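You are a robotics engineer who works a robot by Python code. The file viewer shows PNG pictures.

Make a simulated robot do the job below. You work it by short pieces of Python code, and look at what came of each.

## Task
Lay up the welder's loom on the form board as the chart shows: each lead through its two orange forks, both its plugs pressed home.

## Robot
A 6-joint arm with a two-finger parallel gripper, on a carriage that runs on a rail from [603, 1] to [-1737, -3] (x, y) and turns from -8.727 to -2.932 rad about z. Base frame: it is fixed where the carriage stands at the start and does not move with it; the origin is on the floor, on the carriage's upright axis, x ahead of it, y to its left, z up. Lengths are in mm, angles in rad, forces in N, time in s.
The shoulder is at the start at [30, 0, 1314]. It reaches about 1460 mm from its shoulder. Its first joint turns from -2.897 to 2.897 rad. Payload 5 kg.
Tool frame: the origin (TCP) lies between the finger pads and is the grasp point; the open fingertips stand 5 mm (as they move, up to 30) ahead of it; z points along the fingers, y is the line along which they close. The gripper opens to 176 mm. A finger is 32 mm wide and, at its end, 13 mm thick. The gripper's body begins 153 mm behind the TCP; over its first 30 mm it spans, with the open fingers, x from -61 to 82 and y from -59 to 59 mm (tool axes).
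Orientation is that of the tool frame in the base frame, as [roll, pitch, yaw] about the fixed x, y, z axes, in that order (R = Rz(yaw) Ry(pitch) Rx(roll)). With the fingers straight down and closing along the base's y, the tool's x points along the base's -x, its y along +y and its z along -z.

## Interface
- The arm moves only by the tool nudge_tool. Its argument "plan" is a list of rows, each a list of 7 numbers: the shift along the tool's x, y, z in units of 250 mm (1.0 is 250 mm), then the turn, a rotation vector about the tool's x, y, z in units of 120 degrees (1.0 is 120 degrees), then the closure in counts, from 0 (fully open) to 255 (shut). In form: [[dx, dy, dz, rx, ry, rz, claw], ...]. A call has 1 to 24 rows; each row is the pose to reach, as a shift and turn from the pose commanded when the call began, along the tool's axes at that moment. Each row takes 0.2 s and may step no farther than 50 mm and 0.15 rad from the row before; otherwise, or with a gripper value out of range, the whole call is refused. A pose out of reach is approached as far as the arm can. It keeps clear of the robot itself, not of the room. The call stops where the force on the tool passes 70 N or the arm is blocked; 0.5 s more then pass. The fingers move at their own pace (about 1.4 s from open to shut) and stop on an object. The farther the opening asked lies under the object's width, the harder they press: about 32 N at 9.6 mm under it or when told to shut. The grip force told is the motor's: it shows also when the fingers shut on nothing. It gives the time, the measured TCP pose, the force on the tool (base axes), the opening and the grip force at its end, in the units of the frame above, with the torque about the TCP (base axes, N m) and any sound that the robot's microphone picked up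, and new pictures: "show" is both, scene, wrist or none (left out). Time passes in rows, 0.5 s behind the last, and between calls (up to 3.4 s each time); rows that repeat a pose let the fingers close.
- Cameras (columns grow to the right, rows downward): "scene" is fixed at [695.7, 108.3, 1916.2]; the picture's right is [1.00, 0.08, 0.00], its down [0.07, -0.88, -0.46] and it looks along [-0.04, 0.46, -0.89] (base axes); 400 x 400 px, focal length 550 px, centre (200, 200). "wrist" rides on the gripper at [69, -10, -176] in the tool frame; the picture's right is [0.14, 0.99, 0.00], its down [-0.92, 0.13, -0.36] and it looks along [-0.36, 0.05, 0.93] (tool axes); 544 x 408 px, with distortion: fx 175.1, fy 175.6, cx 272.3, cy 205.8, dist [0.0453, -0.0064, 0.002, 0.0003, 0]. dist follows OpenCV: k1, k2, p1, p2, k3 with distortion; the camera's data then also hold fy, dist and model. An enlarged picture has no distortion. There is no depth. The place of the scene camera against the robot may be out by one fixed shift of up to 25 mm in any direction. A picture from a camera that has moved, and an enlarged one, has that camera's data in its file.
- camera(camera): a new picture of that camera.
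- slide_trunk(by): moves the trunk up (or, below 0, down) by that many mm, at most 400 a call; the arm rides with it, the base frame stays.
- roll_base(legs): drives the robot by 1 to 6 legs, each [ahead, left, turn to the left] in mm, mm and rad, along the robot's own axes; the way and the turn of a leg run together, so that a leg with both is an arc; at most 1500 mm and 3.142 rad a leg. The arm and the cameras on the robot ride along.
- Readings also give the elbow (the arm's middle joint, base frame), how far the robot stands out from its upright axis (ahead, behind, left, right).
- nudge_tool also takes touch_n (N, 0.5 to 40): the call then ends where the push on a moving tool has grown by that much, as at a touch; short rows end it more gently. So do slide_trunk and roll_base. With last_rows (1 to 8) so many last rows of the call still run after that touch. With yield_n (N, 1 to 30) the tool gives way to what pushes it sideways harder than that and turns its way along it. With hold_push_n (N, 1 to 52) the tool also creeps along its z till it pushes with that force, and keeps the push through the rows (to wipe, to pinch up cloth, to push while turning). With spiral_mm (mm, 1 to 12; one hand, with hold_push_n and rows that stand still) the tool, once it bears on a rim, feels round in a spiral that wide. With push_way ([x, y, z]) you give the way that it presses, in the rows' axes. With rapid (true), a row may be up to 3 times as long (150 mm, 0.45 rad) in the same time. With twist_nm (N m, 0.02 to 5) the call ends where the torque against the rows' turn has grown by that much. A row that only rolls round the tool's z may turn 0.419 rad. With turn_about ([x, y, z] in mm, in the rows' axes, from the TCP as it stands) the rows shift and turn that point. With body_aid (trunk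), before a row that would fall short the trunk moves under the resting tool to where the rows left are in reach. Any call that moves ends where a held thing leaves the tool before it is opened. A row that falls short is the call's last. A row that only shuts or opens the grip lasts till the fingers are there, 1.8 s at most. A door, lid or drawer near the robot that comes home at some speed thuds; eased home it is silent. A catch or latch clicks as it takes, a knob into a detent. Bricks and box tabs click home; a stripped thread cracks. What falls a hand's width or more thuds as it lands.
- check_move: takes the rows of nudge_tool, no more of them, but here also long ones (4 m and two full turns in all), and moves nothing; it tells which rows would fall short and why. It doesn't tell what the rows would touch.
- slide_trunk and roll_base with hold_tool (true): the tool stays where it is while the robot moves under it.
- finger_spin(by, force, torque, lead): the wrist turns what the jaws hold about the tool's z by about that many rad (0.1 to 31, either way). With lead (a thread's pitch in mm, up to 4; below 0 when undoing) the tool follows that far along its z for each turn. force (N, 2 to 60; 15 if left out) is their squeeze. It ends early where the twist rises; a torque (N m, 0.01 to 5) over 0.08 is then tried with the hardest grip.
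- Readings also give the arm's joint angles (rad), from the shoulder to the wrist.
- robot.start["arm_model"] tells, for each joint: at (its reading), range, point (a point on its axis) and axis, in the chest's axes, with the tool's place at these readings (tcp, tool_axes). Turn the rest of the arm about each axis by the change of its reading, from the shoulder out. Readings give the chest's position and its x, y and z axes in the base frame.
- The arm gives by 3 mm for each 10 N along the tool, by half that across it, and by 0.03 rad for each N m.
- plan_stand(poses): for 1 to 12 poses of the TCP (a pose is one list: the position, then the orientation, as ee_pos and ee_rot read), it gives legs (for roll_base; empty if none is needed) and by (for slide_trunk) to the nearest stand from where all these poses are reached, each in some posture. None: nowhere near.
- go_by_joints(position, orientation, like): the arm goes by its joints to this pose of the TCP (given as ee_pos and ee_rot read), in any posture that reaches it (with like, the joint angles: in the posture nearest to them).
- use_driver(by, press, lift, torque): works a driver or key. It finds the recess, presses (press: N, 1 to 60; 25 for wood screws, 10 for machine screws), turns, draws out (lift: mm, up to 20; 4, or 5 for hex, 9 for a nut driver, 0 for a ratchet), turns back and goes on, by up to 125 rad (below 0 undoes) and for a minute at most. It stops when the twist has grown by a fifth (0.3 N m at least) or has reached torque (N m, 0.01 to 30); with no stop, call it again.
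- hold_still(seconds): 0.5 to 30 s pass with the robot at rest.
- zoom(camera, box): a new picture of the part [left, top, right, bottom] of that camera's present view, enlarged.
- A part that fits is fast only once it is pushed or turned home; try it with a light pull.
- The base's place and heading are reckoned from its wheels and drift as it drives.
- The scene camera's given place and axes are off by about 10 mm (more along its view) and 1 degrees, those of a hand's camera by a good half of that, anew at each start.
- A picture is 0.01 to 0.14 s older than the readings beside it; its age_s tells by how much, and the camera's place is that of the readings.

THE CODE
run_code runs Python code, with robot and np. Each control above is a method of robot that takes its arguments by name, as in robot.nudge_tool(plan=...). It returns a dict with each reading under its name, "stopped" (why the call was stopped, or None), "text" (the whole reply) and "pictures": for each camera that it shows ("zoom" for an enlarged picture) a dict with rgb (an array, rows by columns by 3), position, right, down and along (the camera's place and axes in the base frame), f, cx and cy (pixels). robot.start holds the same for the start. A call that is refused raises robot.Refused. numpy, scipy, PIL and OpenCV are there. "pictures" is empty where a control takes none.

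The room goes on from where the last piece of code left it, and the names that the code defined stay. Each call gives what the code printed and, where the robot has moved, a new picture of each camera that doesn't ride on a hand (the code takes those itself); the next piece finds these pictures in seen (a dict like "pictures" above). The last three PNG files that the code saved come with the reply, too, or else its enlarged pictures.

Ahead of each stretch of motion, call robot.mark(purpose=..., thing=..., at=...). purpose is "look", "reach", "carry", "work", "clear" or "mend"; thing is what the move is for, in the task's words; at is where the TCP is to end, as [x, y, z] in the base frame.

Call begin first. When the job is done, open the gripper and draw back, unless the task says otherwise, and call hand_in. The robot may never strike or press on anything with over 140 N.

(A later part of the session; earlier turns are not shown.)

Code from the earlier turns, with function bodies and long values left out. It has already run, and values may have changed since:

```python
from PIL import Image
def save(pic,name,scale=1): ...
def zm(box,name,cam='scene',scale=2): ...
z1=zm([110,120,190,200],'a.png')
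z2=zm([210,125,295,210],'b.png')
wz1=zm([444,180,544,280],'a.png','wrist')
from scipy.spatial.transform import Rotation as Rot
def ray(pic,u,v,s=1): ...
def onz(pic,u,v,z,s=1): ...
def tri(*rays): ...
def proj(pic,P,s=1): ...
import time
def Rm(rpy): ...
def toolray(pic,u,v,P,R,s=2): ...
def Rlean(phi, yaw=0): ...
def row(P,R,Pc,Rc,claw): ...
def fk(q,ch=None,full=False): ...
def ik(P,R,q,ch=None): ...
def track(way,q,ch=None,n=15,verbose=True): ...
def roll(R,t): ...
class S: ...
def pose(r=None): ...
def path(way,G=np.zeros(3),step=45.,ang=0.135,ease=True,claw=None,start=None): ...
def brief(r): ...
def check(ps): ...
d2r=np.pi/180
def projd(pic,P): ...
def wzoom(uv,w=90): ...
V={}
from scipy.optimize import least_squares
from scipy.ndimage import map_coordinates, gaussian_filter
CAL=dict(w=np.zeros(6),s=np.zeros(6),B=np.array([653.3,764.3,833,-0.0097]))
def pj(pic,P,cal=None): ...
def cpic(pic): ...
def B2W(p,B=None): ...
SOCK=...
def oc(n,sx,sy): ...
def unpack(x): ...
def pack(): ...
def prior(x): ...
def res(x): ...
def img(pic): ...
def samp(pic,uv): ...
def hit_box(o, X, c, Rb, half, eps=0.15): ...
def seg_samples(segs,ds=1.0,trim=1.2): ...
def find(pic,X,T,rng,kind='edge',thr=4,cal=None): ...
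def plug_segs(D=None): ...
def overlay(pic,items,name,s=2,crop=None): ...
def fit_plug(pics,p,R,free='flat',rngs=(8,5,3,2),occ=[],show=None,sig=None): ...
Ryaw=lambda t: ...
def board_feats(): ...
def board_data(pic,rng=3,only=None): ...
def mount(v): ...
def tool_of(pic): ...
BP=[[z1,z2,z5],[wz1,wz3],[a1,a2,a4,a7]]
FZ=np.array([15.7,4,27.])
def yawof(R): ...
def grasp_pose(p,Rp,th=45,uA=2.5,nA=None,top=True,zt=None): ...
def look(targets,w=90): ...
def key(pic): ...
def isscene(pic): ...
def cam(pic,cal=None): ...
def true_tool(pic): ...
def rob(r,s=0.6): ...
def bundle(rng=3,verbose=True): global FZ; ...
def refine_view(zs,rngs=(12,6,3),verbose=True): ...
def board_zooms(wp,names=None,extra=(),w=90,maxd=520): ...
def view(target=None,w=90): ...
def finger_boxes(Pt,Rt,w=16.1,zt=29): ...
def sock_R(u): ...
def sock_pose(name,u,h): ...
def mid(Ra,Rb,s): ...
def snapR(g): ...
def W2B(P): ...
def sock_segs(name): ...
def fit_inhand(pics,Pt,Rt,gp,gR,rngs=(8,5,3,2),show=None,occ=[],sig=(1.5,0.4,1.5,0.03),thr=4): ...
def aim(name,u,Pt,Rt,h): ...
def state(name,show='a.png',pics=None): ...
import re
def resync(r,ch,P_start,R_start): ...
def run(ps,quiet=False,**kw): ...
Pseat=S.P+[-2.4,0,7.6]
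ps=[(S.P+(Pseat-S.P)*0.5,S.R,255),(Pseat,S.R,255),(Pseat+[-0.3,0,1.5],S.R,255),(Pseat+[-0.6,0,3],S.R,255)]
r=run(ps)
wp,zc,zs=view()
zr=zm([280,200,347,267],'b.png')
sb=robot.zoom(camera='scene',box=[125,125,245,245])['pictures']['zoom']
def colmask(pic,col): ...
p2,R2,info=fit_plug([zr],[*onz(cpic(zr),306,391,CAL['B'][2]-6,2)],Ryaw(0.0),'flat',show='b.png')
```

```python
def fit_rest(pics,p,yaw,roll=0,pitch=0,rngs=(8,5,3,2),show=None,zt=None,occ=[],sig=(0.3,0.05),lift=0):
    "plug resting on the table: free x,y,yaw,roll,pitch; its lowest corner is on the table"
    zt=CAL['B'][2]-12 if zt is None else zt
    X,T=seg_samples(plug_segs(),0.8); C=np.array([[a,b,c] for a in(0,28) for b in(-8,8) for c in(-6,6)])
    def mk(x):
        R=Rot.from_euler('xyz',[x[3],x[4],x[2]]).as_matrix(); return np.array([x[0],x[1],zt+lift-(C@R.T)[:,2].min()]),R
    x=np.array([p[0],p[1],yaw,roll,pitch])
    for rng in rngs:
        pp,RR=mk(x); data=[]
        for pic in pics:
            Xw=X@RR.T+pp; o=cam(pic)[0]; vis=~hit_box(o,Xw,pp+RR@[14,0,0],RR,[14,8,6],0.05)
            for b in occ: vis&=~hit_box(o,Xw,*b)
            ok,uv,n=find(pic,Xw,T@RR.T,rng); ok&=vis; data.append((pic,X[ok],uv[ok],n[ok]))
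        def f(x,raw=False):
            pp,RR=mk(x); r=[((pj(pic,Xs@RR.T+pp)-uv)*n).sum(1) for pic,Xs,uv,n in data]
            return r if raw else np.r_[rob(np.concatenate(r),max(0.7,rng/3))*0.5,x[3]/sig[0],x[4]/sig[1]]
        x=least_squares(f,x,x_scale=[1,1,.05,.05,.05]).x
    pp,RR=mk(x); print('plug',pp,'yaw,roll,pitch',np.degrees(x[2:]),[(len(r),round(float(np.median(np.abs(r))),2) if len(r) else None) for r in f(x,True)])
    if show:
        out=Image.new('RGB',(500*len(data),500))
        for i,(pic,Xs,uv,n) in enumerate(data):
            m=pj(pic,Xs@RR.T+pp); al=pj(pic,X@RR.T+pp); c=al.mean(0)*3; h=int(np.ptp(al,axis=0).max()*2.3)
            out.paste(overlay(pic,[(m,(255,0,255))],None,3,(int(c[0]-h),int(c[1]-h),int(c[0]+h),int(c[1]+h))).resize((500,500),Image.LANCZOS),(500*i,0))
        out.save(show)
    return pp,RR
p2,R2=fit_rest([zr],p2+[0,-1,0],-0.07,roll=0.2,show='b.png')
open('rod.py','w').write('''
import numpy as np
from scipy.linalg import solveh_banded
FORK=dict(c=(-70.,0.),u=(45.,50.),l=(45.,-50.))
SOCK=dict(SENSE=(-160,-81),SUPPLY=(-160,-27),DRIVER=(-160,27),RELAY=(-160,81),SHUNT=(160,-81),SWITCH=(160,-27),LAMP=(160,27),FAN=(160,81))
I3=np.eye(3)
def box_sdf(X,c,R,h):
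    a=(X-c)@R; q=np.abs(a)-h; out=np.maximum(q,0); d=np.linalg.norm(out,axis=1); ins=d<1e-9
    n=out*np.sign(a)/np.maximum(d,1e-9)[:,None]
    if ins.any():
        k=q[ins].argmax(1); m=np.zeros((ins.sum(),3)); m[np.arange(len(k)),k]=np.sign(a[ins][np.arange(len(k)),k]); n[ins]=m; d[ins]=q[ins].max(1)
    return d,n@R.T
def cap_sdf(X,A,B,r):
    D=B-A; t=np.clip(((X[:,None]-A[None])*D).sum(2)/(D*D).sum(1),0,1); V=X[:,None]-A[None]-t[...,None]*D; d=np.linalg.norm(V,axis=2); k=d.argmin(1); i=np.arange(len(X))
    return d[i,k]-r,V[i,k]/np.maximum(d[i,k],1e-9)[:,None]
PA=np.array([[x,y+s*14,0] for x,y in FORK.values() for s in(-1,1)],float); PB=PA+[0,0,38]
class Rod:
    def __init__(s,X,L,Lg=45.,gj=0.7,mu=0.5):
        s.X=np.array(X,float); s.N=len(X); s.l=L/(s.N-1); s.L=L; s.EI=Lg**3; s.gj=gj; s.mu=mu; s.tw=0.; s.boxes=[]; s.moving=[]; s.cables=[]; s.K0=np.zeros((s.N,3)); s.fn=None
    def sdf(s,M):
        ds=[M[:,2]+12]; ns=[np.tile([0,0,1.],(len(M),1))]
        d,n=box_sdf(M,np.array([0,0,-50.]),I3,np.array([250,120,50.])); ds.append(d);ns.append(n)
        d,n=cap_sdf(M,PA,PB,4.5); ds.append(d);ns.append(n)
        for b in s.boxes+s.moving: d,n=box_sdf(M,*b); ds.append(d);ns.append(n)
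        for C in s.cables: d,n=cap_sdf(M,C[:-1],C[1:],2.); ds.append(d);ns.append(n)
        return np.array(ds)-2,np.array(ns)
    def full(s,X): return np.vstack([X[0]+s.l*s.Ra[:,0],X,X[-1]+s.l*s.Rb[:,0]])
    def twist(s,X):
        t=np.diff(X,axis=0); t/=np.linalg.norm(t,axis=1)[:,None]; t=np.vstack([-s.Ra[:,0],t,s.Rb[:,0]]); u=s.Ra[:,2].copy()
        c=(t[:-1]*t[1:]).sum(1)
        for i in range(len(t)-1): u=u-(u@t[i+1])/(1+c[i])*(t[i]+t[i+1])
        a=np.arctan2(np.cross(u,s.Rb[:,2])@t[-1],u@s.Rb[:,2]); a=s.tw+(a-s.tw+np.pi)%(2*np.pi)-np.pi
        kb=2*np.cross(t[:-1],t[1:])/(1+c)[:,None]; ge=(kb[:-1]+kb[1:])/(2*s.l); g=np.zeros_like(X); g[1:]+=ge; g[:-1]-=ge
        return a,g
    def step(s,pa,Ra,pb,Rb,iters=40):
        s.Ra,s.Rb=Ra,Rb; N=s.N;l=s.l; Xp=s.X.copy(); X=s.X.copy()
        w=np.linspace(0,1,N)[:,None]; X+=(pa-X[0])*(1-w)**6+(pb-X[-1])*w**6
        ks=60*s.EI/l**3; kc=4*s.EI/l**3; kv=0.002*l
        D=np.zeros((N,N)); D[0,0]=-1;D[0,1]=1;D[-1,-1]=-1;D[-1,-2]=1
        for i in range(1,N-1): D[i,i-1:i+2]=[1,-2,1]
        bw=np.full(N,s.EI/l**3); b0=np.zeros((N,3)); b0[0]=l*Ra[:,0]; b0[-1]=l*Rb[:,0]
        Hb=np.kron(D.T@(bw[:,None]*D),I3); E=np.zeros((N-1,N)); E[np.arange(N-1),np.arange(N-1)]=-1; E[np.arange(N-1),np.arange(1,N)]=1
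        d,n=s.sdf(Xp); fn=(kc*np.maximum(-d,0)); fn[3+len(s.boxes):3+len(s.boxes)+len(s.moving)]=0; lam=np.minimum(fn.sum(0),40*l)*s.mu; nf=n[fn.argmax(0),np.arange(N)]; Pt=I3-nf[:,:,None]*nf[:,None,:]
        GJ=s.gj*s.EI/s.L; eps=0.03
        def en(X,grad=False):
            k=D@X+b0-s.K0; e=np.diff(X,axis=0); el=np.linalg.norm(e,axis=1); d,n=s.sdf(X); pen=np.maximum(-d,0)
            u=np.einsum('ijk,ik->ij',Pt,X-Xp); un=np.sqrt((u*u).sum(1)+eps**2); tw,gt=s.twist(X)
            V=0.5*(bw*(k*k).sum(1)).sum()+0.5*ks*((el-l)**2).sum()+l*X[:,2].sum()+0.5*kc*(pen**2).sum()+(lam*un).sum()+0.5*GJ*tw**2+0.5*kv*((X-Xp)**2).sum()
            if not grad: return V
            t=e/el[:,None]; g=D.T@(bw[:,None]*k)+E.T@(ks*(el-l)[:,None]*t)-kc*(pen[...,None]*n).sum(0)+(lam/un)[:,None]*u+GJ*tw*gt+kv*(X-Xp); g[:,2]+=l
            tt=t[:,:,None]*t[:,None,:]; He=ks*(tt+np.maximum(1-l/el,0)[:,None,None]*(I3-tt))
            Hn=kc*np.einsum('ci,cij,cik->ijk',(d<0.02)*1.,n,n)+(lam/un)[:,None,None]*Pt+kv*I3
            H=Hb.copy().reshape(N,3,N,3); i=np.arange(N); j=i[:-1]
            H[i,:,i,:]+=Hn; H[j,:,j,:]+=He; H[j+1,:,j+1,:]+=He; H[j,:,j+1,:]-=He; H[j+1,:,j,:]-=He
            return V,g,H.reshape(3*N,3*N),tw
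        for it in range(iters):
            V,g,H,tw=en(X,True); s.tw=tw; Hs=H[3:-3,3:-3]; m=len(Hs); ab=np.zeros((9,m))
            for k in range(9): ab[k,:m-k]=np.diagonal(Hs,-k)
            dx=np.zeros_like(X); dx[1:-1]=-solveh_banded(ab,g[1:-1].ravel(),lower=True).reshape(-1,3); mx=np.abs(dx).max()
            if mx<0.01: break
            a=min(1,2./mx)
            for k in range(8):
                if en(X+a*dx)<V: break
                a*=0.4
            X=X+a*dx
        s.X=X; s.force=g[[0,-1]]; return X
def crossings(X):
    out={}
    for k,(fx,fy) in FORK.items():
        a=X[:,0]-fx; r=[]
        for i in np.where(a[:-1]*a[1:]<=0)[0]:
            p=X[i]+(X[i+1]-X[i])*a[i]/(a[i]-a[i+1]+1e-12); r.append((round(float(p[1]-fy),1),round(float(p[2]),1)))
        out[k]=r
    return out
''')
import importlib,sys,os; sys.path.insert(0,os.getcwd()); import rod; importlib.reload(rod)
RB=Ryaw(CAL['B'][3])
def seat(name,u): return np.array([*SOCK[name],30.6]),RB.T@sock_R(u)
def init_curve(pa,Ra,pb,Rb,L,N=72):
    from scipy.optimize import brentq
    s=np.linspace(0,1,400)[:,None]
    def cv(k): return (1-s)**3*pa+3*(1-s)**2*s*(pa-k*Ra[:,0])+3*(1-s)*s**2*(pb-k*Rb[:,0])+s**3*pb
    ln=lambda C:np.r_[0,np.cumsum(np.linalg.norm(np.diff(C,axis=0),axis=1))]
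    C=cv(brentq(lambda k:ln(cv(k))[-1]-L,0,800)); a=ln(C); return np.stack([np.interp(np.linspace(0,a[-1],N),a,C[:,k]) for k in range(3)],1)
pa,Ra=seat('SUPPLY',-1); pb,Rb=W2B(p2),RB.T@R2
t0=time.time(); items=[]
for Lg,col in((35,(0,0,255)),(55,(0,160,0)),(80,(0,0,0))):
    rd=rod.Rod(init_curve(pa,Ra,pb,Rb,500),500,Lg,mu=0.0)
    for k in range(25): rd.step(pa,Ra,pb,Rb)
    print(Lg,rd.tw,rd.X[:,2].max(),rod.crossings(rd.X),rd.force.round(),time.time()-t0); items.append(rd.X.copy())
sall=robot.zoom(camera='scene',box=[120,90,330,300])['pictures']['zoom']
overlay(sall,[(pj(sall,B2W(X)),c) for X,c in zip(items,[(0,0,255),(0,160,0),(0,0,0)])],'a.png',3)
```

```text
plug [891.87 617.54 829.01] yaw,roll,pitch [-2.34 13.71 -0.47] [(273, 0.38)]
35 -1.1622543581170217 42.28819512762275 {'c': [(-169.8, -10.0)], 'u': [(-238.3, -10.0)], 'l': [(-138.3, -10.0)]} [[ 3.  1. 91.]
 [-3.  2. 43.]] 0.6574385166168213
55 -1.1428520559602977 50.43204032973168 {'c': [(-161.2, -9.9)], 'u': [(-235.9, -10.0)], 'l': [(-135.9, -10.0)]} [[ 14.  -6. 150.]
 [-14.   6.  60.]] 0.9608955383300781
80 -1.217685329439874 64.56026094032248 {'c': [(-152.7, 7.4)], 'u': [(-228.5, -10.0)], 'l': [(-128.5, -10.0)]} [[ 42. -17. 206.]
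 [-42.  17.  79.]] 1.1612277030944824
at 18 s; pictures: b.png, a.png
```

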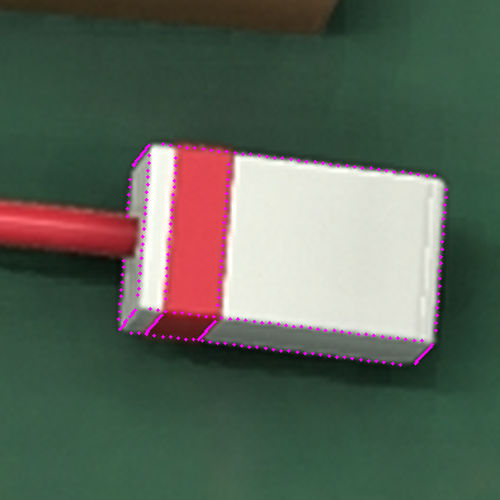

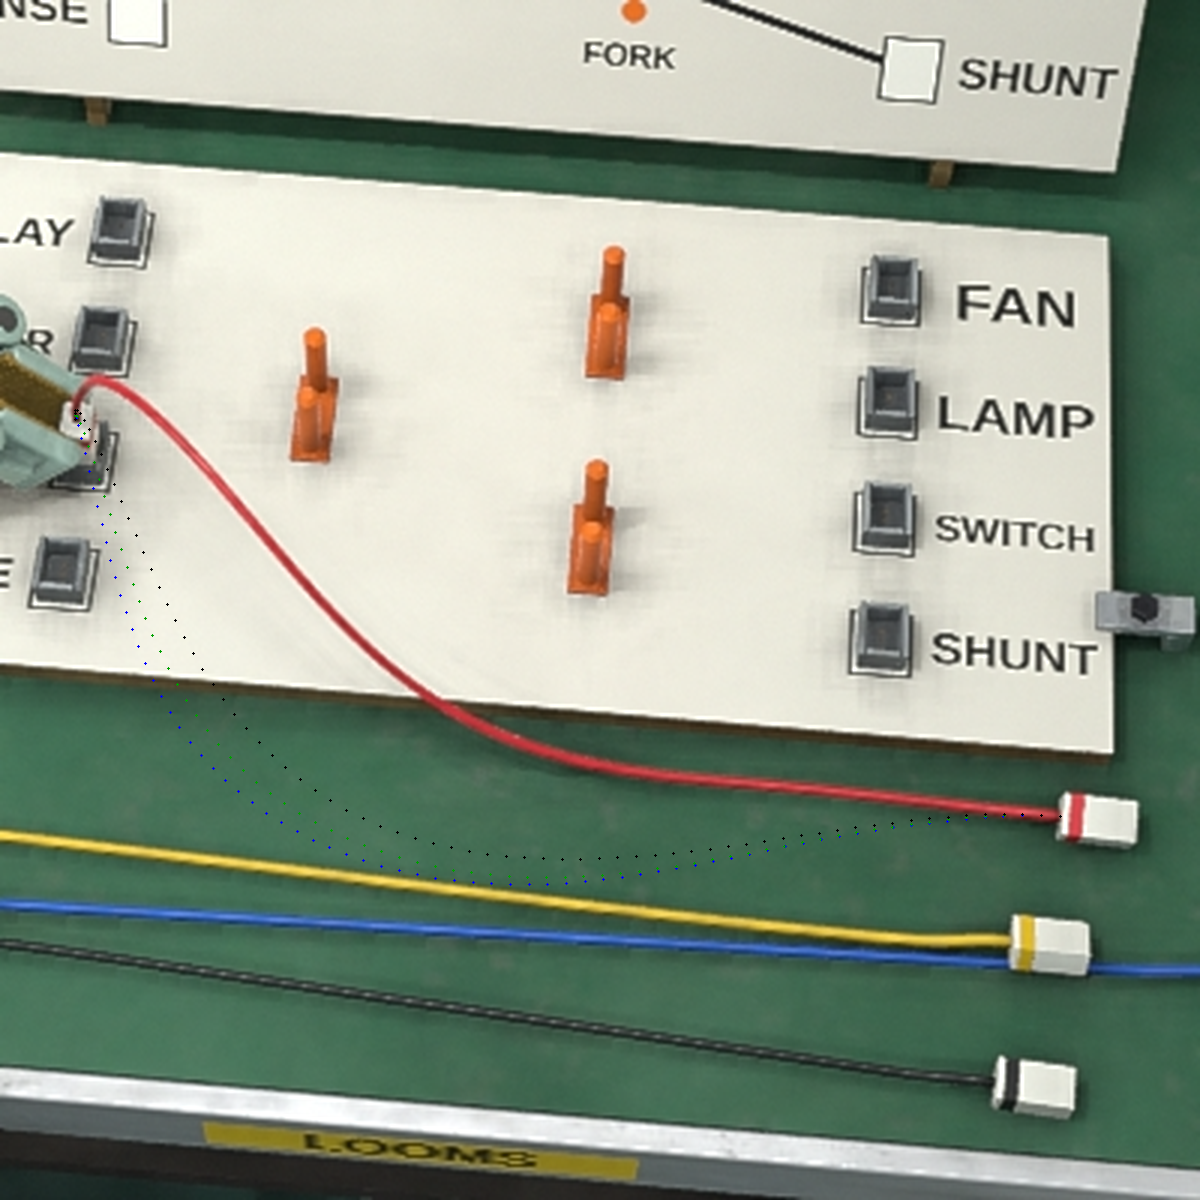

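```python
tw,g=rd.twist(rd.X); Xq=rd.X.copy(); Xq[5,1]+=1e-4; print((rd.twist(Xq)[0]-tw)/1e-4,g[5,1])
wz=wzoom((255,250),120)
from scipy.spatial import cKDTree
from scipy.ndimage import distance_transform_edt, maximum_filter
def ridge(pic,col,minw=0.9):
    m=colmask(pic,col) if isinstance(col,str) else col
    d=gaussian_filter(distance_transform_edt(m),0.8); 
    k=((d>=np.roll(d,1,0))&(d>=np.roll(d,-1,0))|(d>=np.roll(d,1,1))&(d>=np.roll(d,-1,1)))&(d>minw)&(d>0.8*maximum_filter(d,5))
    v,u=np.nonzero(k); return np.c_[u,v]+0.5
def recon(obs,X0,pa,Ra,pb,Rb,L,iters=(60,30,15,8,4),kb=6.):
    N=len(X0);l=L/(N-1);X=X0.copy()
    for gate in iters:
        tg=[]
        for pic,pts in obs:
            s=np.linspace(0,N-1,N*6); Xd=np.stack([np.interp(s,np.arange(N),X[:,k]) for k in range(3)],1)
            uv=pj(pic,B2W(Xd)); d,i=cKDTree(uv).query(pts); sc=pic['f']/np.linalg.norm(B2W(Xd[i])-pic['position'],axis=1); ok=(d/sc<gate)&(i>2)&(i<len(s)-3)
            t=np.gradient(uv,axis=0); t/=np.linalg.norm(t,axis=1)[:,None]+1e-9; st=max(1,ok.sum()//150)
            tg.append((pic,pts[ok][::st],s[i[ok]][::st],np.c_[-t[:,1],t[:,0]][i[ok]][::st],sc[ok][::st]))
        def f(x):
            X=np.vstack([pa,x.reshape(-1,3),pb]); F=np.vstack([X[1]+2*l*Ra[:,0],X,X[-2]+2*l*Rb[:,0]])
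            r=[np.diff(F,2,axis=0).ravel()*kb/l,(np.linalg.norm(np.diff(X,axis=0),axis=1)-l)*3,np.minimum(X[:,2]-np.where((abs(X[:,0])<250)&(abs(X[:,1])<120),2,-10),0)]
            for pic,pts,s,n,sc in tg:
                Xd=np.stack([np.interp(s,np.arange(N),X[:,k]) for k in range(3)],1); r.append(((pj(pic,B2W(Xd))-pts)*n).sum(1)/sc*min(1,4/gate))
            return np.concatenate(r)
        X=np.vstack([pa,least_squares(f,X[1:-1].ravel(),max_nfev=15).x.reshape(-1,3),pb])
    return X
obs=[(sall,ridge(sall,'red',0.5)),(sb,ridge(sb,'red')),(wz,ridge(wz,'red',2))]
obs[0]=(sall,obs[0][1][obs[0][1][:,1]>110])
X0=init_curve(pa,Ra,pb,Rb,500,51); Xr=recon(obs,X0,pa,Ra,pb,Rb,500); print(Xr[::2].round())
overlay(sall,[(pj(sall,B2W(Xr)),(0,0,255))],'a.png',3); overlay(wz,[(obs[2][1],(0,255,0)),(pj(wz,B2W(Xr)),(0,0,255))],'b.png',2)
```

```text
0.0007844825766767372 0.000782563641845764
[[-160.  -27.   31.]
 [-157.  -28.   50.]
 [-150.  -32.   68.]
 [-141.  -41.   84.]
 [-128.  -53.   93.]
 [-115.  -67.   99.]
 [-101.  -80.   99.]
 [ -86.  -93.   94.]
 [ -72. -104.   85.]
 [ -59. -113.   73.]
 [ -47. -120.   59.]
 [ -33. -126.   45.]
 [ -19. -131.   33.]
 [  -3. -135.   21.]
 [  14. -138.   11.]
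 [  32. -140.    3.]
 [  51. -141.   -4.]
 [  71. -141.   -8.]
 [  90. -141.  -10.]
 [ 110. -141.  -10.]
 [ 130. -141.  -10.]
 [ 150. -142.   -9.]
 [ 170. -143.   -7.]
 [ 190. -145.   -6.]
 [ 210. -146.   -5.]
 [ 230. -146.   -4.]]
at 18 s; pictures: a.png, b.png
```

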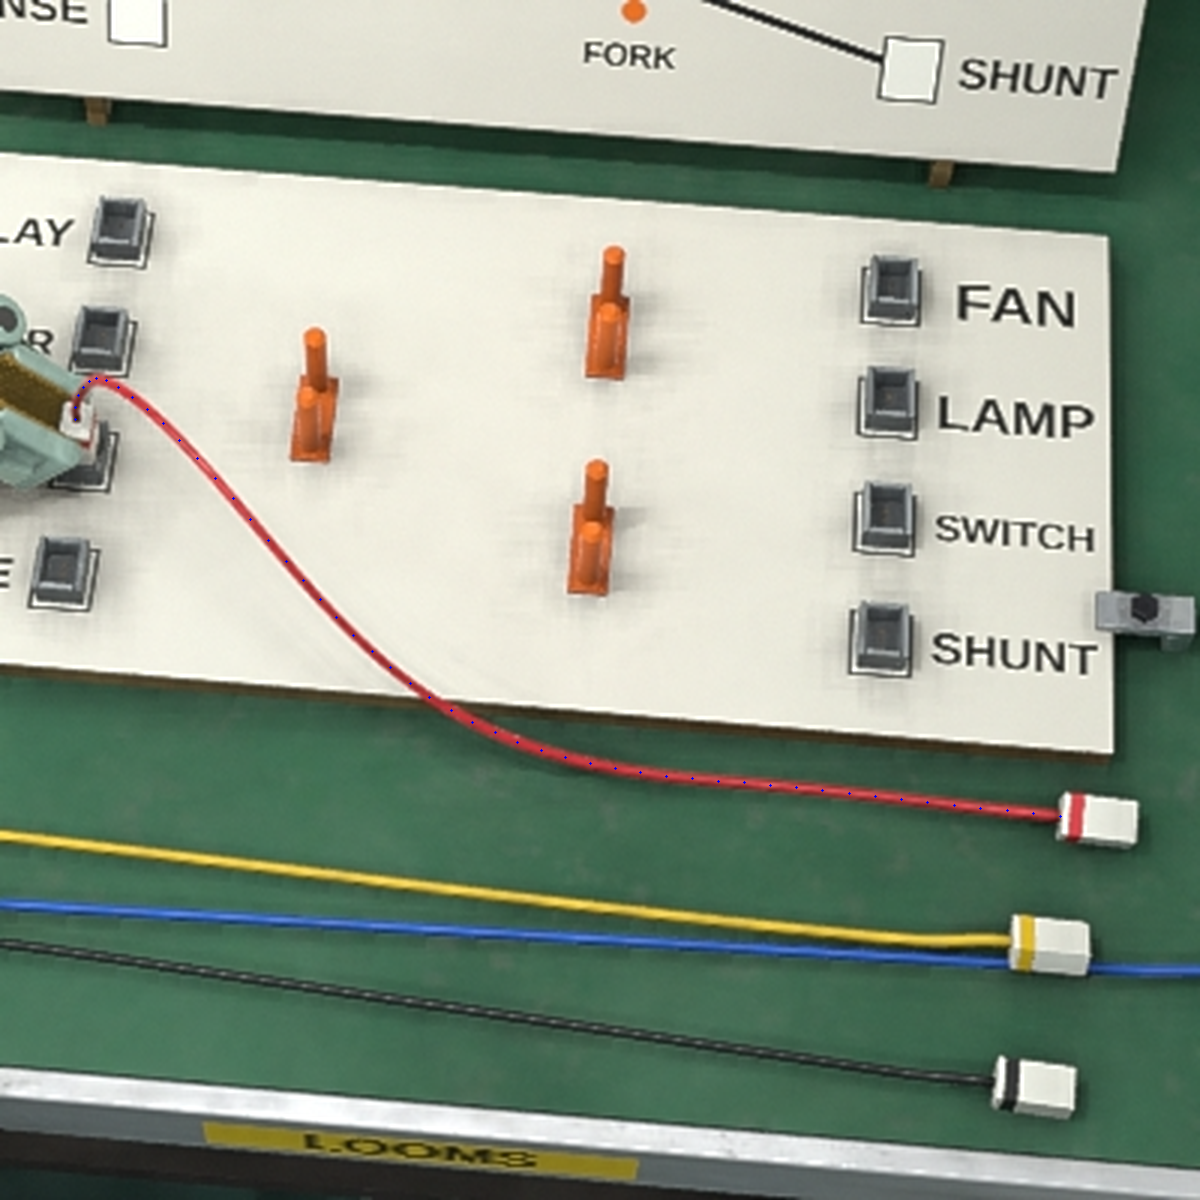

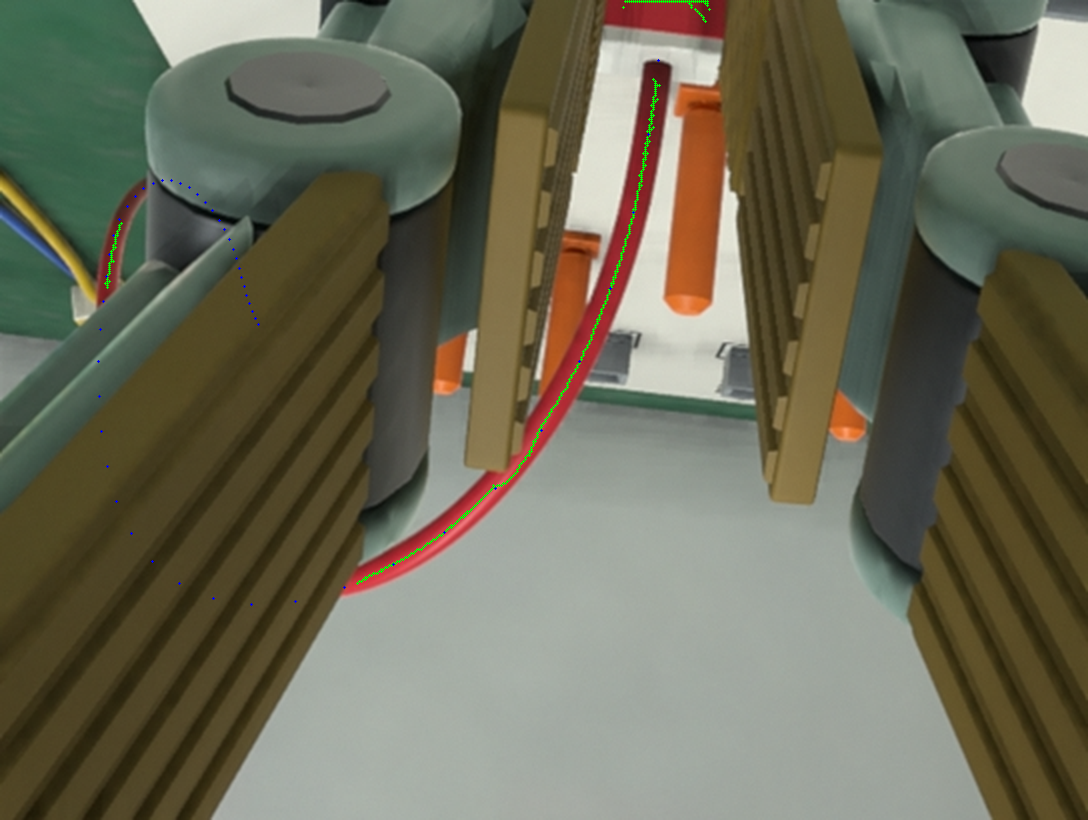

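```python
def resample(C,N):
    a=np.r_[0,np.cumsum(np.linalg.norm(np.diff(C,axis=0),axis=1))]; return np.stack([np.interp(np.linspace(0,a[-1],N),a,C[:,k]) for k in range(3)],1)
for Lg in (60,70,80,90,100,120,160):
  for gj in (0.7,2):
    rd=rod.Rod(resample(Xr,72),500,Lg,gj=gj,mu=0.6)
    for k in range(40): rd.step(pa,Ra,pb,Rb)
    e=np.linalg.norm(rd.X-resample(Xr,72),axis=1)
    print(Lg,gj,'tw %.2f'%rd.tw,'zmax %.0f'%rd.X[:,2].max(),'err %.1f %.1f'%(e.mean(),e.max()),rd.force.round().tolist(), 'torque/w',round(gj*Lg**3/500*rd.tw))
t=np.diff(Xr,axis=0);t/=np.linalg.norm(t,axis=1)[:,None]; print(np.degrees(np.arccos((t[1:]*t[:-1]).sum(1).clip(-1,1))).round(1))
```

```text
60 0.7 tw -1.53 zmax 54 err 37.3 100.6 [[28.0, -17.0, 156.0], [-41.0, -11.0, 61.0]] torque/w -463
60 2 tw -1.21 zmax 55 err 37.7 99.0 [[42.0, -29.0, 152.0], [-58.0, -13.0, 60.0]] torque/w -1047
70 0.7 tw -1.53 zmax 60 err 33.2 88.4 [[41.0, -22.0, 176.0], [-53.0, -14.0, 69.0]] torque/w -737
70 2 tw -1.24 zmax 60 err 33.8 87.1 [[59.0, -30.0, 177.0], [-76.0, -19.0, 68.0]] torque/w -1700
80 0.7 tw -1.51 zmax 66 err 28.6 74.4 [[61.0, -31.0, 195.0], [-74.0, -17.0, 75.0]] torque/w -1081
80 2 tw -1.29 zmax 67 err 28.6 72.4 [[89.0, -42.0, 195.0], [-107.0, -23.0, 75.0]] torque/w -2642
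90 0.7 tw -1.45 zmax 74 err 23.2 58.7 [[86.0, -44.0, 213.0], [-96.0, -17.0, 82.0]] torque/w -1483
90 2 tw -1.29 zmax 77 err 21.6 53.1 [[130.0, -58.0, 209.0], [-142.0, -20.0, 82.0]] torque/w -3774
100 0.7 tw -1.35 zmax 82 err 16.9 41.5 [[116.0, -57.0, 230.0], [-118.0, -19.0, 88.0]] torque/w -1891
100 2 tw -1.16 zmax 89 err 11.3 26.5 [[177.0, -72.0, 222.0], [-179.0, -17.0, 87.0]] torque/w -4657
120 0.7 tw -1.07 zmax 94 err 11.1 18.6 [[154.0, -61.0, 278.0], [-152.0, 16.0, 135.0]] torque/w -2580
120 2 tw -0.71 zmax 107 err 9.2 22.1 [[234.0, -76.0, 261.0], [-234.0, 28.0, 151.0]] torque/w -4911
160 0.7 tw -0.52 zmax 124 err 33.2 70.3 [[259.0, -76.0, 370.0], [-259.0, 76.0, 137.0]] torque/w -2984
160 2 tw -0.32 zmax 127 err 38.7 80.7 [[291.0, -66.0, 366.0], [-291.0, 66.0, 141.0]] torque/w -5294
[10.2  7.5  6.9  6.9 11.1 13.   8.5  5.3  7.3  7.2  7.6  7.9  7.5  7.1  6.4  5.5  4.5  3.6  2.3  2.5  3.5  2.1  3.2  1.5  5.5  2.2  3.2  3.3  3.6  3.9  2.9
  3.9  4.   2.7  3.2  2.1  1.8  1.9  1.2  1.2  1.   0.6  0.3  0.5  0.2  0.6  1.1  0.9  1.3]
at 18 s; pictures: none, as the robot has not moved
```

```python
TIP=np.array([0,0,28.])
Rp2=Rot.from_euler('xyz',[6*d2r,0,yawof(R2)]).as_matrix()
pc=np.array([p2[0],p2[1]-1.5,CAL['B'][2]-6+0.5])
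Pg,Rg=grasp_pose(pc,Rp2,55,uA=3,nA=7.5,top=False,zt=28); pre=Pg-35*Rg[:,2]+[0,0,22]
robot.mark(purpose='clear',thing='red plug in SUPPLY',at=[float(x) for x in Pseat-40*S.R[:,2]])
r=run([(Pseat,S.R,255),(Pseat,S.R,213),(Pseat,S.R,213)])
T0=S.P+S.R@TIP
ps=path([(T0-35*S.R[:,2]+[0,0,6],S.R),(B2W((-150,-20,150)),S.R),(B2W((60,-90,150)),mid(S.R,Rg,0.7)),(pre+Rg@TIP,Rg)],G=TIP); print(len(ps),check(ps))
robot.mark(purpose='reach',thing='right plug of the red lead',at=[float(x) for x in Pg])
r=run(ps)
wp,zc,zs=view(p2); Pt,Rt=true_tool(wp)
save(wp,'w.png',2);save(zc,'a.png',2)
```

```text
t 19.1 pos [473.9, 735.4, 867.6] rot [3.137, 0.798, -3.141] F [0.2, -0.4, 0.1] M [0.02, 0.05, 0.0] w 28.8 gf 0.1 q [-1.297, 1.134, 0.0, 1.768, -1.611, 0.757, 2.81] | stopped: None
    {'mean force': [-0.43, 0.13, 0.2], "joints allow a turn about the tool's z of": [0.175, -5.76]}
   off cmd [ 0.24 -0.56  0.8 ] [0.21 0.15 0.07]
14 every row is in reach
t 22.4 pos [855.9, 612.8, 896.6] rot [2.969, 0.951, 2.954] F [-0.5, 0.5, -0.3] M [0.01, -0.06, 0.03] w 28.8 gf 0.1 q [-0.831, 1.187, 0.0, 1.611, -2.096, 0.752, 2.901] | stopped: None
    {"joints allow a turn about the tool's z of": [0.0, -5.934]}
   off cmd [-0.87  0.16  0.82] [-0.27  0.12 -0.32]
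view: n 210 med 0.1 inl 0.96 dv [ 0.81 -0.63  0.2  -4.04 -3.7  -0.59]
true-cmd [-0.29  0.36  2.  ] [-2.48 -2.95 -7.63] true-read [0.58 0.2  1.18]
at 22 s; pictures: scene, w.png, a.png
```

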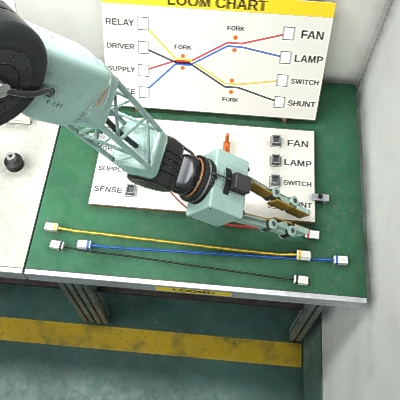

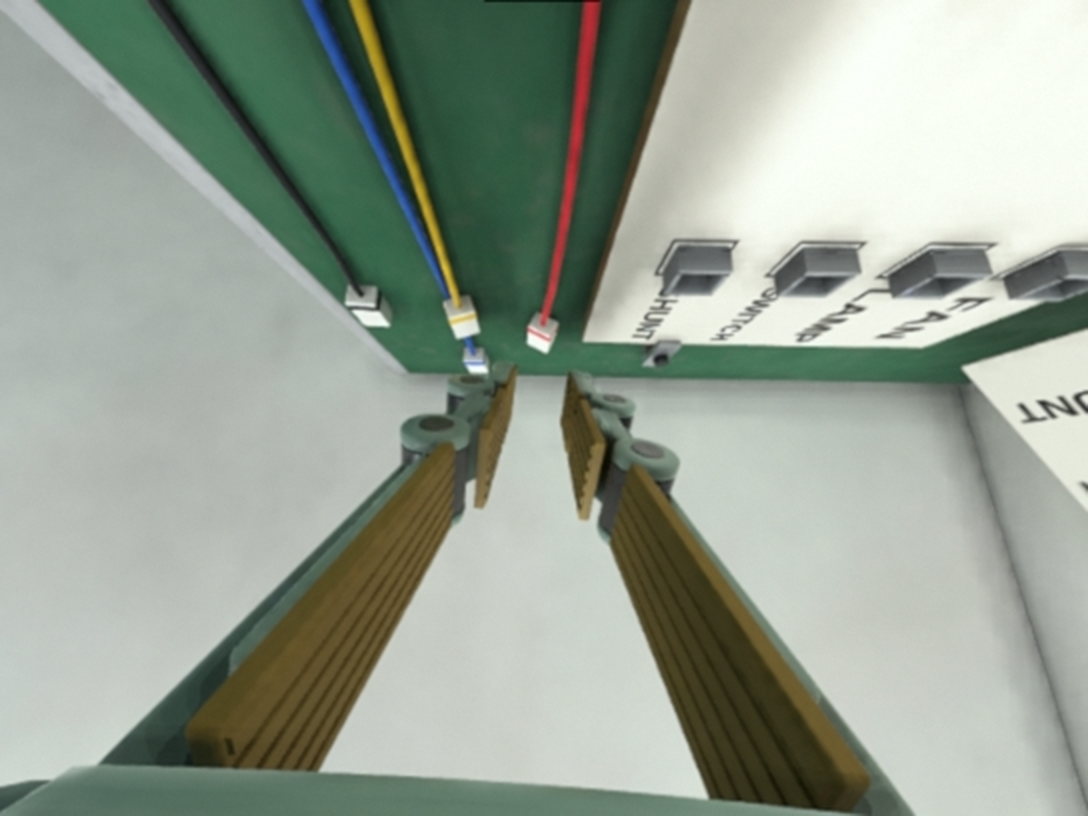

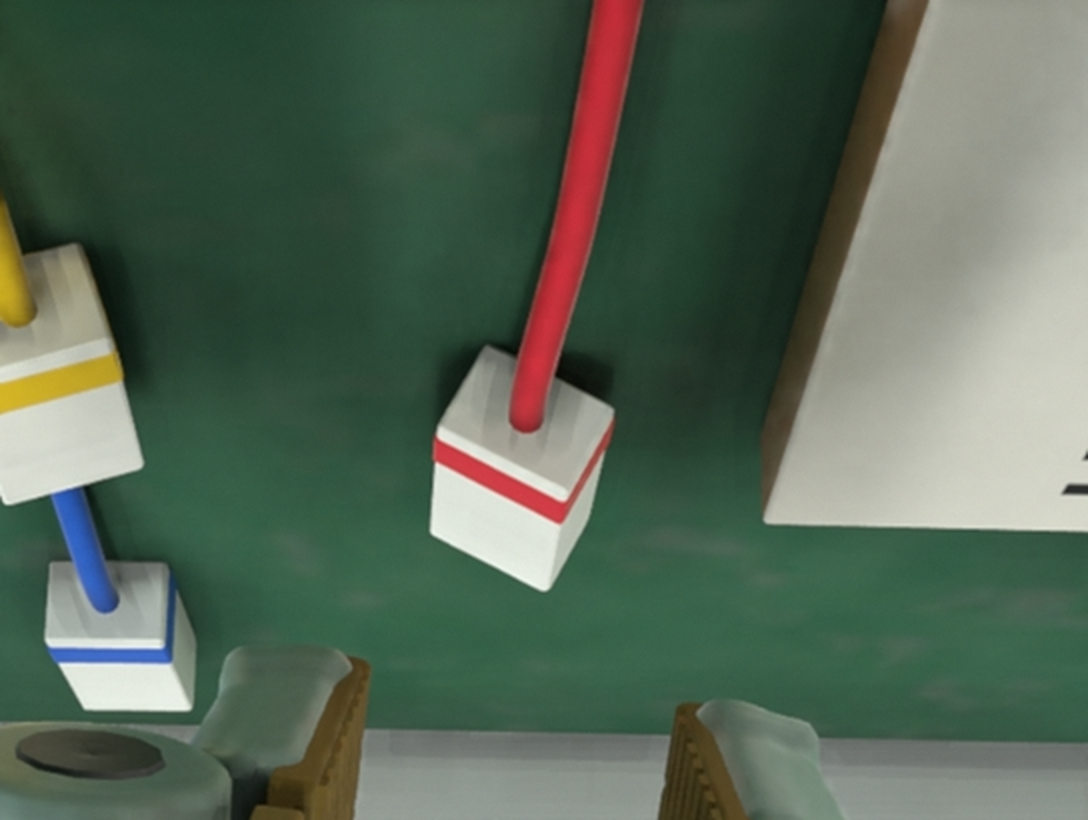

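```python
BP.append(zs); bundle(4,False); D=bundle(3,False); print({k:v.round(4).tolist() for k,v in CAL.items()},FZ); RB=Ryaw(CAL['B'][3])
Pt,Rt=true_tool(wp)
zr=zm([280,200,347,267],'b.png')
p2,R2=fit_rest([zc,zr],p2,yawof(R2),roll=0.42,rngs=(14,8,5,3,2),show='a.png',sig=(1,0.1))
cw=cpic(wp); print('table/wall line',onz(cw,600,377,821.3,2),onz(cw,900,382,821.3,2),onz(cw,420,374,821.3,2), onz(cpic(zc),900,739,821.3,2))
print('corner',onz(cw,962,384,821.3,2))
sw=zm([90,100,290,300],'c.png',scale=3)
q=np.array(S.last['joint angles'])
for rl in (6,15,24):
  for th in (45,50,55):
    Pg,Rg=grasp_pose(p2,Rot.from_euler('xyz',[rl*d2r,0,yawof(R2)]).as_matrix(),th,uA=5,nA=8,top=False,zt=28); print(rl,th,ik(Pg,Rg,q)[0])
```

```text
{'w': [2.4101, 2.3527, 9.2696, 0.0022, 0.0061, 0.0028], 's': [7.6693, 5.4484, 1.4217, 0.0038, 0.0006, -0.0086], 'B': [661.6382, 763.6187, 833.4114, 0.0013]} [15.74  2.5  26.68]
plug [891.88 615.71 830.55] yaw,roll,pitch [-2.37 26.3   0.45] [(267, 0.49), (223, 0.4)]
table/wall line [1020.35  677.98  821.3 ] [1018.93  981.09  821.3 ] [1022.63  495.39  821.3 ] [1021.15  683.14  821.3 ]
corner [1021.57 1045.08  821.3 ]
6 45 [-0.76  1.21  0.    1.49 -1.96  0.52  2.7 ]
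6 50 [-0.79  1.23  0.    1.51 -2.06  0.63  2.82]
6 55 [-0.8   1.26  0.    1.52 -2.12  0.74  2.89]
15 45 [-0.73  1.2   0.    1.57 -2.32  0.52  3.13]
15 50 [-0.75  1.22  0.    1.58 -2.33  0.64  3.17]
15 55 [-0.78  1.25  0.    1.59 -2.33  0.75  3.19]
24 45 [-0.7   1.2   0.    1.63 -2.64  0.58  3.51]
24 50 [-0.72  1.22  0.    1.64 -2.58  0.7   3.49]
24 55 [-0.75  1.25  0.    1.64 -2.52  0.81  3.47]
at 22 s; pictures: b.png, a.png, c.png
```

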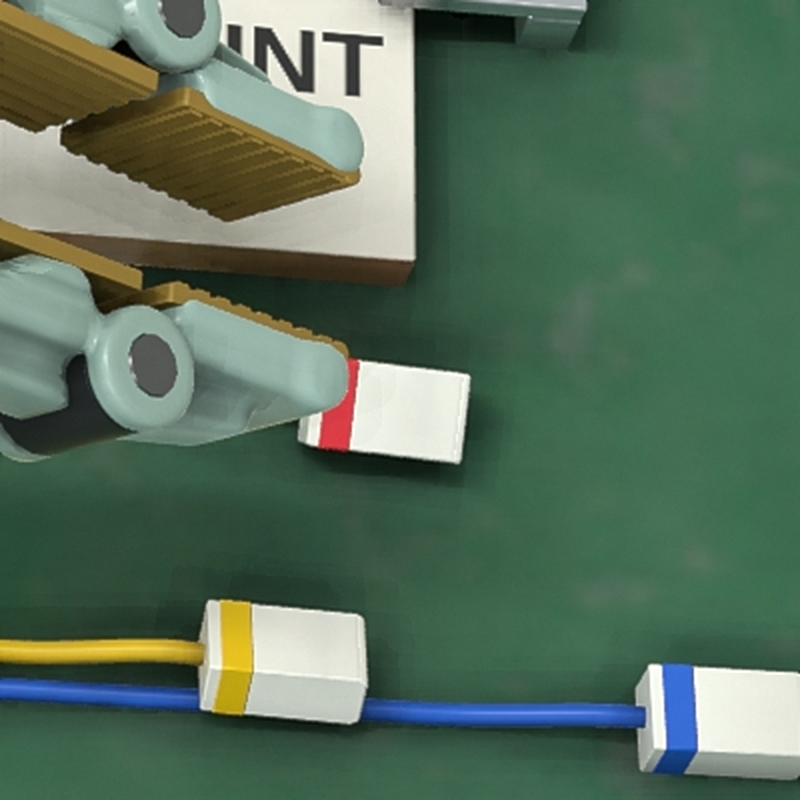

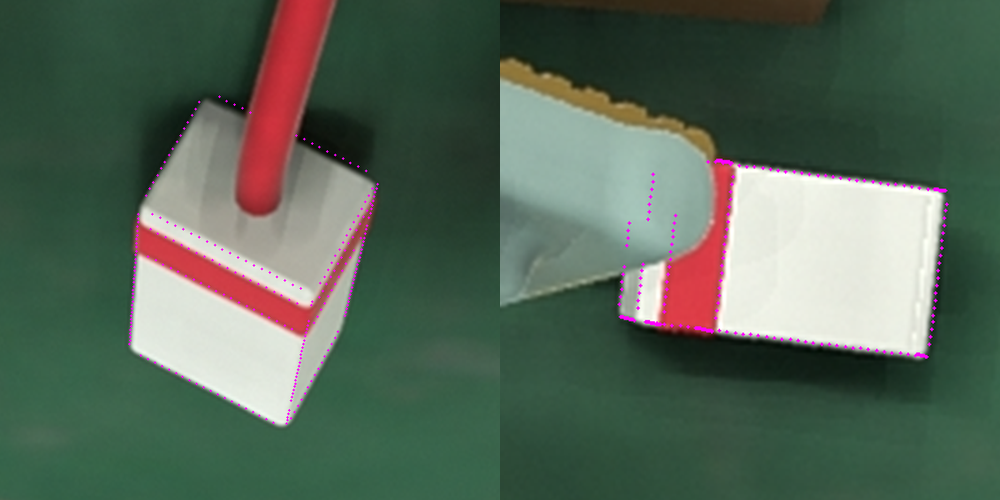

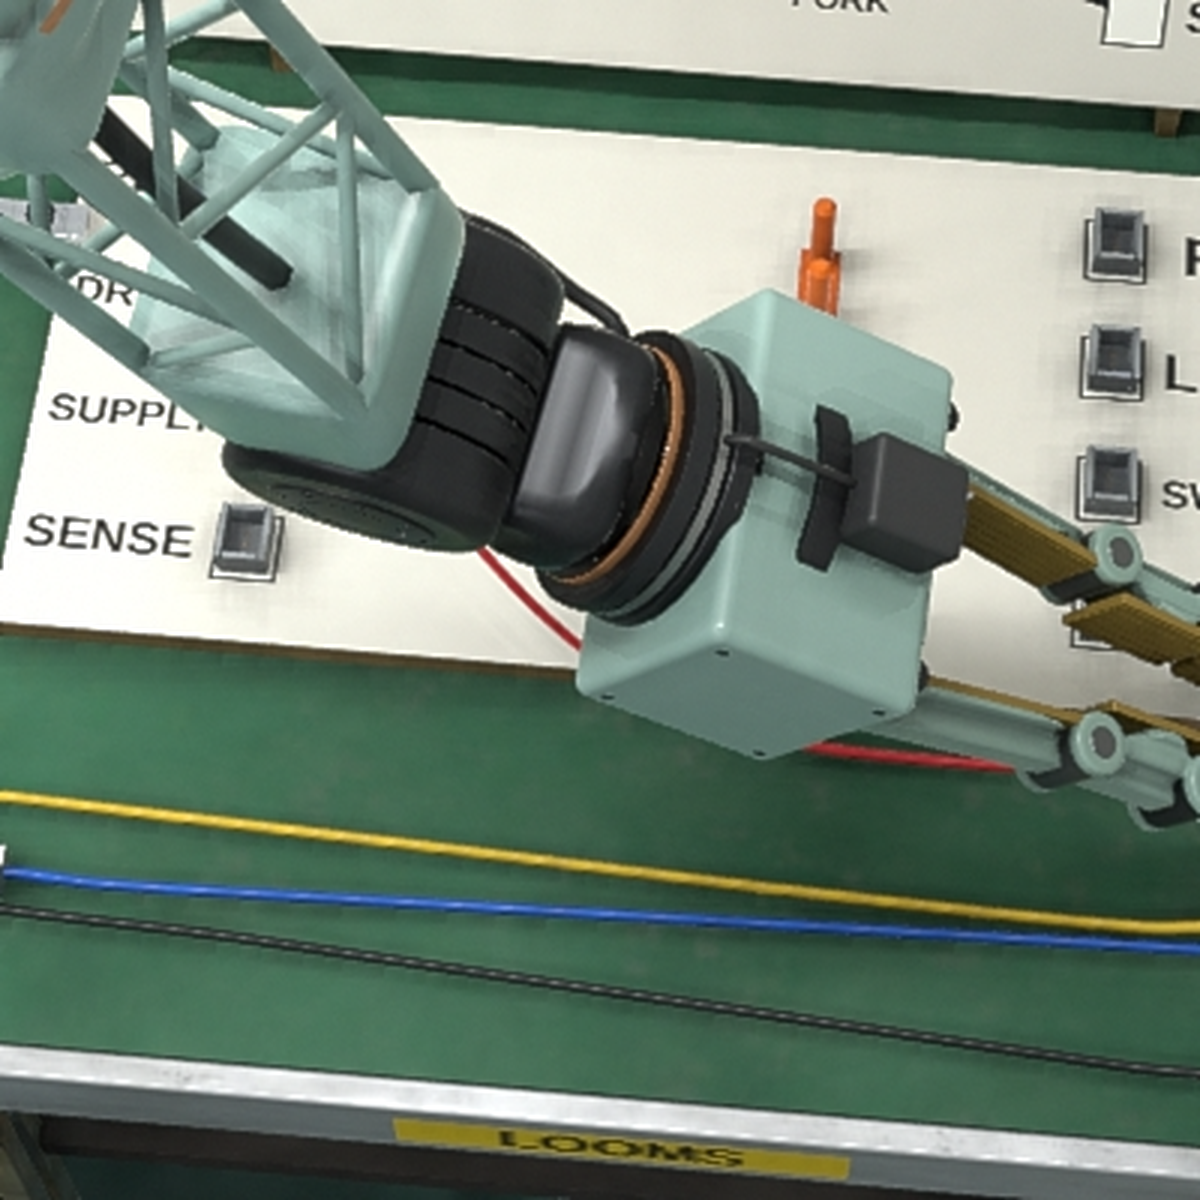

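```python
S.off=(Pt-S.P,Rt@S.R.T)
def cmd(P,R): return np.array(P)-S.off[0],S.off[1].T@R
ZTB=CAL['B'][2]-12
Rflat=Ryaw(yawof(R2))
Pf,Rg=grasp_pose(np.array([p2[0],615.5-12.2,ZTB+6]),Rflat,55,uA=11.2,nA=8.5,top=False,zt=27.3)
Pf,Rg=cmd(Pf,Rg)
ps=path([(Pf+[-2,0,16],Rg),(Pf,Rg)],step=14,claw=220); print(len(ps),check(ps))
robot.mark(purpose='mend',thing='lay the tipped right plug of the red lead flat',at=[float(x) for x in Pf])
r=run(ps)
wp,zc,zs=view(); Pt,Rt=true_tool(wp)
save(zc,'a.png',2); zr=zm([280,200,347,267],'b.png')
```

```text
5 every row is in reach
t 24.1 pos [888.0, 604.2, 861.5] rot [3.126, 0.964, 3.096] F [-0.9, 2.2, 2.9] M [0.11, -0.02, 0.04] w 25.5 gf 0.8 q [-0.808, 1.255, 0.0, 1.511, -2.035, 0.745, 2.742] | stopped: None
    {"joints allow a turn about the tool's z of": [0.175, -5.76]}
   off cmd [0.58 1.01 2.16] [ 0.38 -0.38  0.1 ]
view: n 42 med 0.08 inl 0.95 dv [-0.07  0.81  0.35 -1.62 -4.3  -0.18]
true-cmd [0.53 1.99 3.  ] [ 7.13 -7.92  1.96] true-read [-0.06  0.98  0.83]
at 24 s; pictures: scene, a.png, b.png
```

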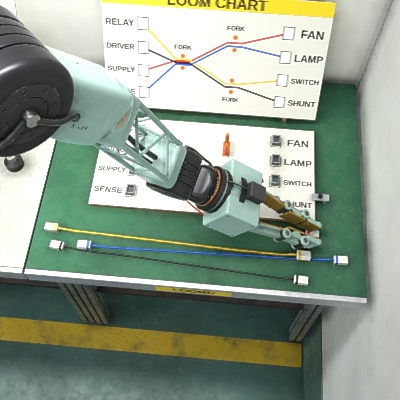

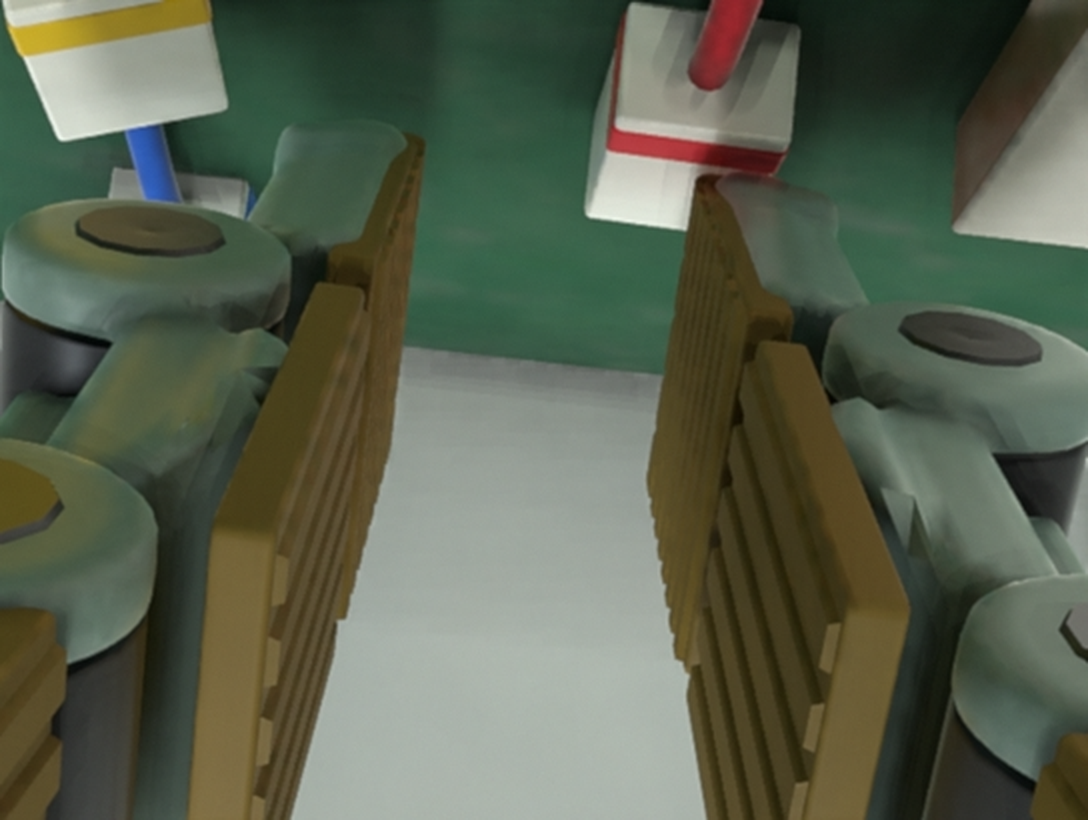

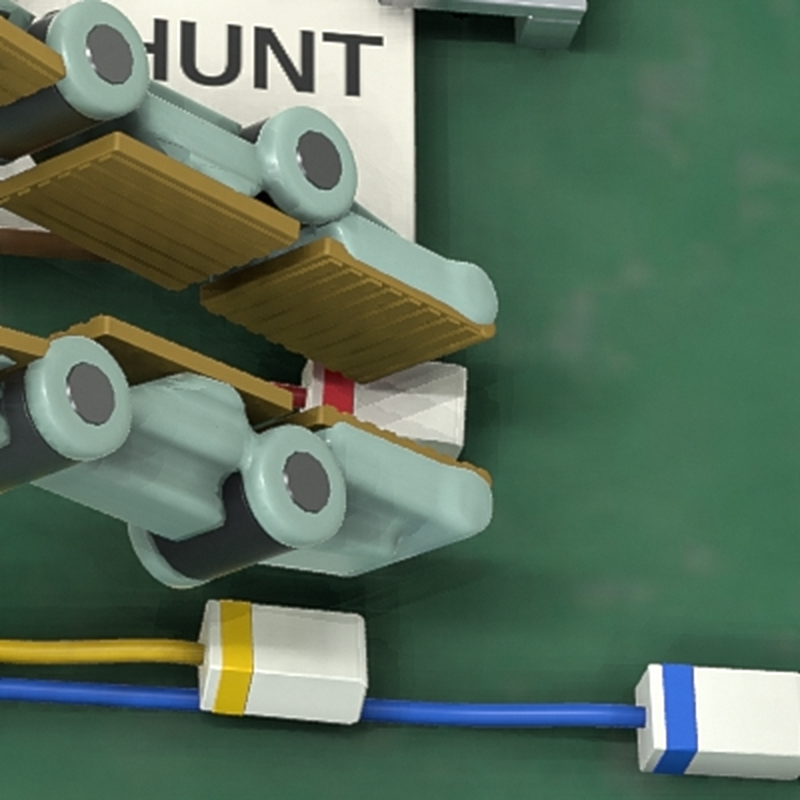

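```python
zp=wzoom((285,180),90)
p2,R2=fit_rest([zp],[891.5,616.5,0],yawof(R2),roll=0.,rngs=(20,14,8,5,3,2),show='a.png',sig=(0.05,0.02),occ=finger_boxes(Pt,Rt,25.5,27.3))
for s in(-1,1): print('corner A in plug frame',R2.T@(Pt+Rt@[16,s*12.75,27.3]-p2)+[0,0,6])
print('tool y in plug frame',R2.T@Rt[:,1],'tool z',R2.T@Rt[:,2])
```

```text
plug [892.55 617.55 827.46] yaw,roll,pitch [-2.81  0.35 -0.  ] [(229, 0.56)]
corner A in plug frame [  9.55 -24.79  12.21]
corner A in plug frame [ 9.13  0.7  12.3 ]
tool y in plug frame [-0.02  1.    0.  ] tool z [ 0.82  0.02 -0.57]
at 24 s; pictures: a.png
```

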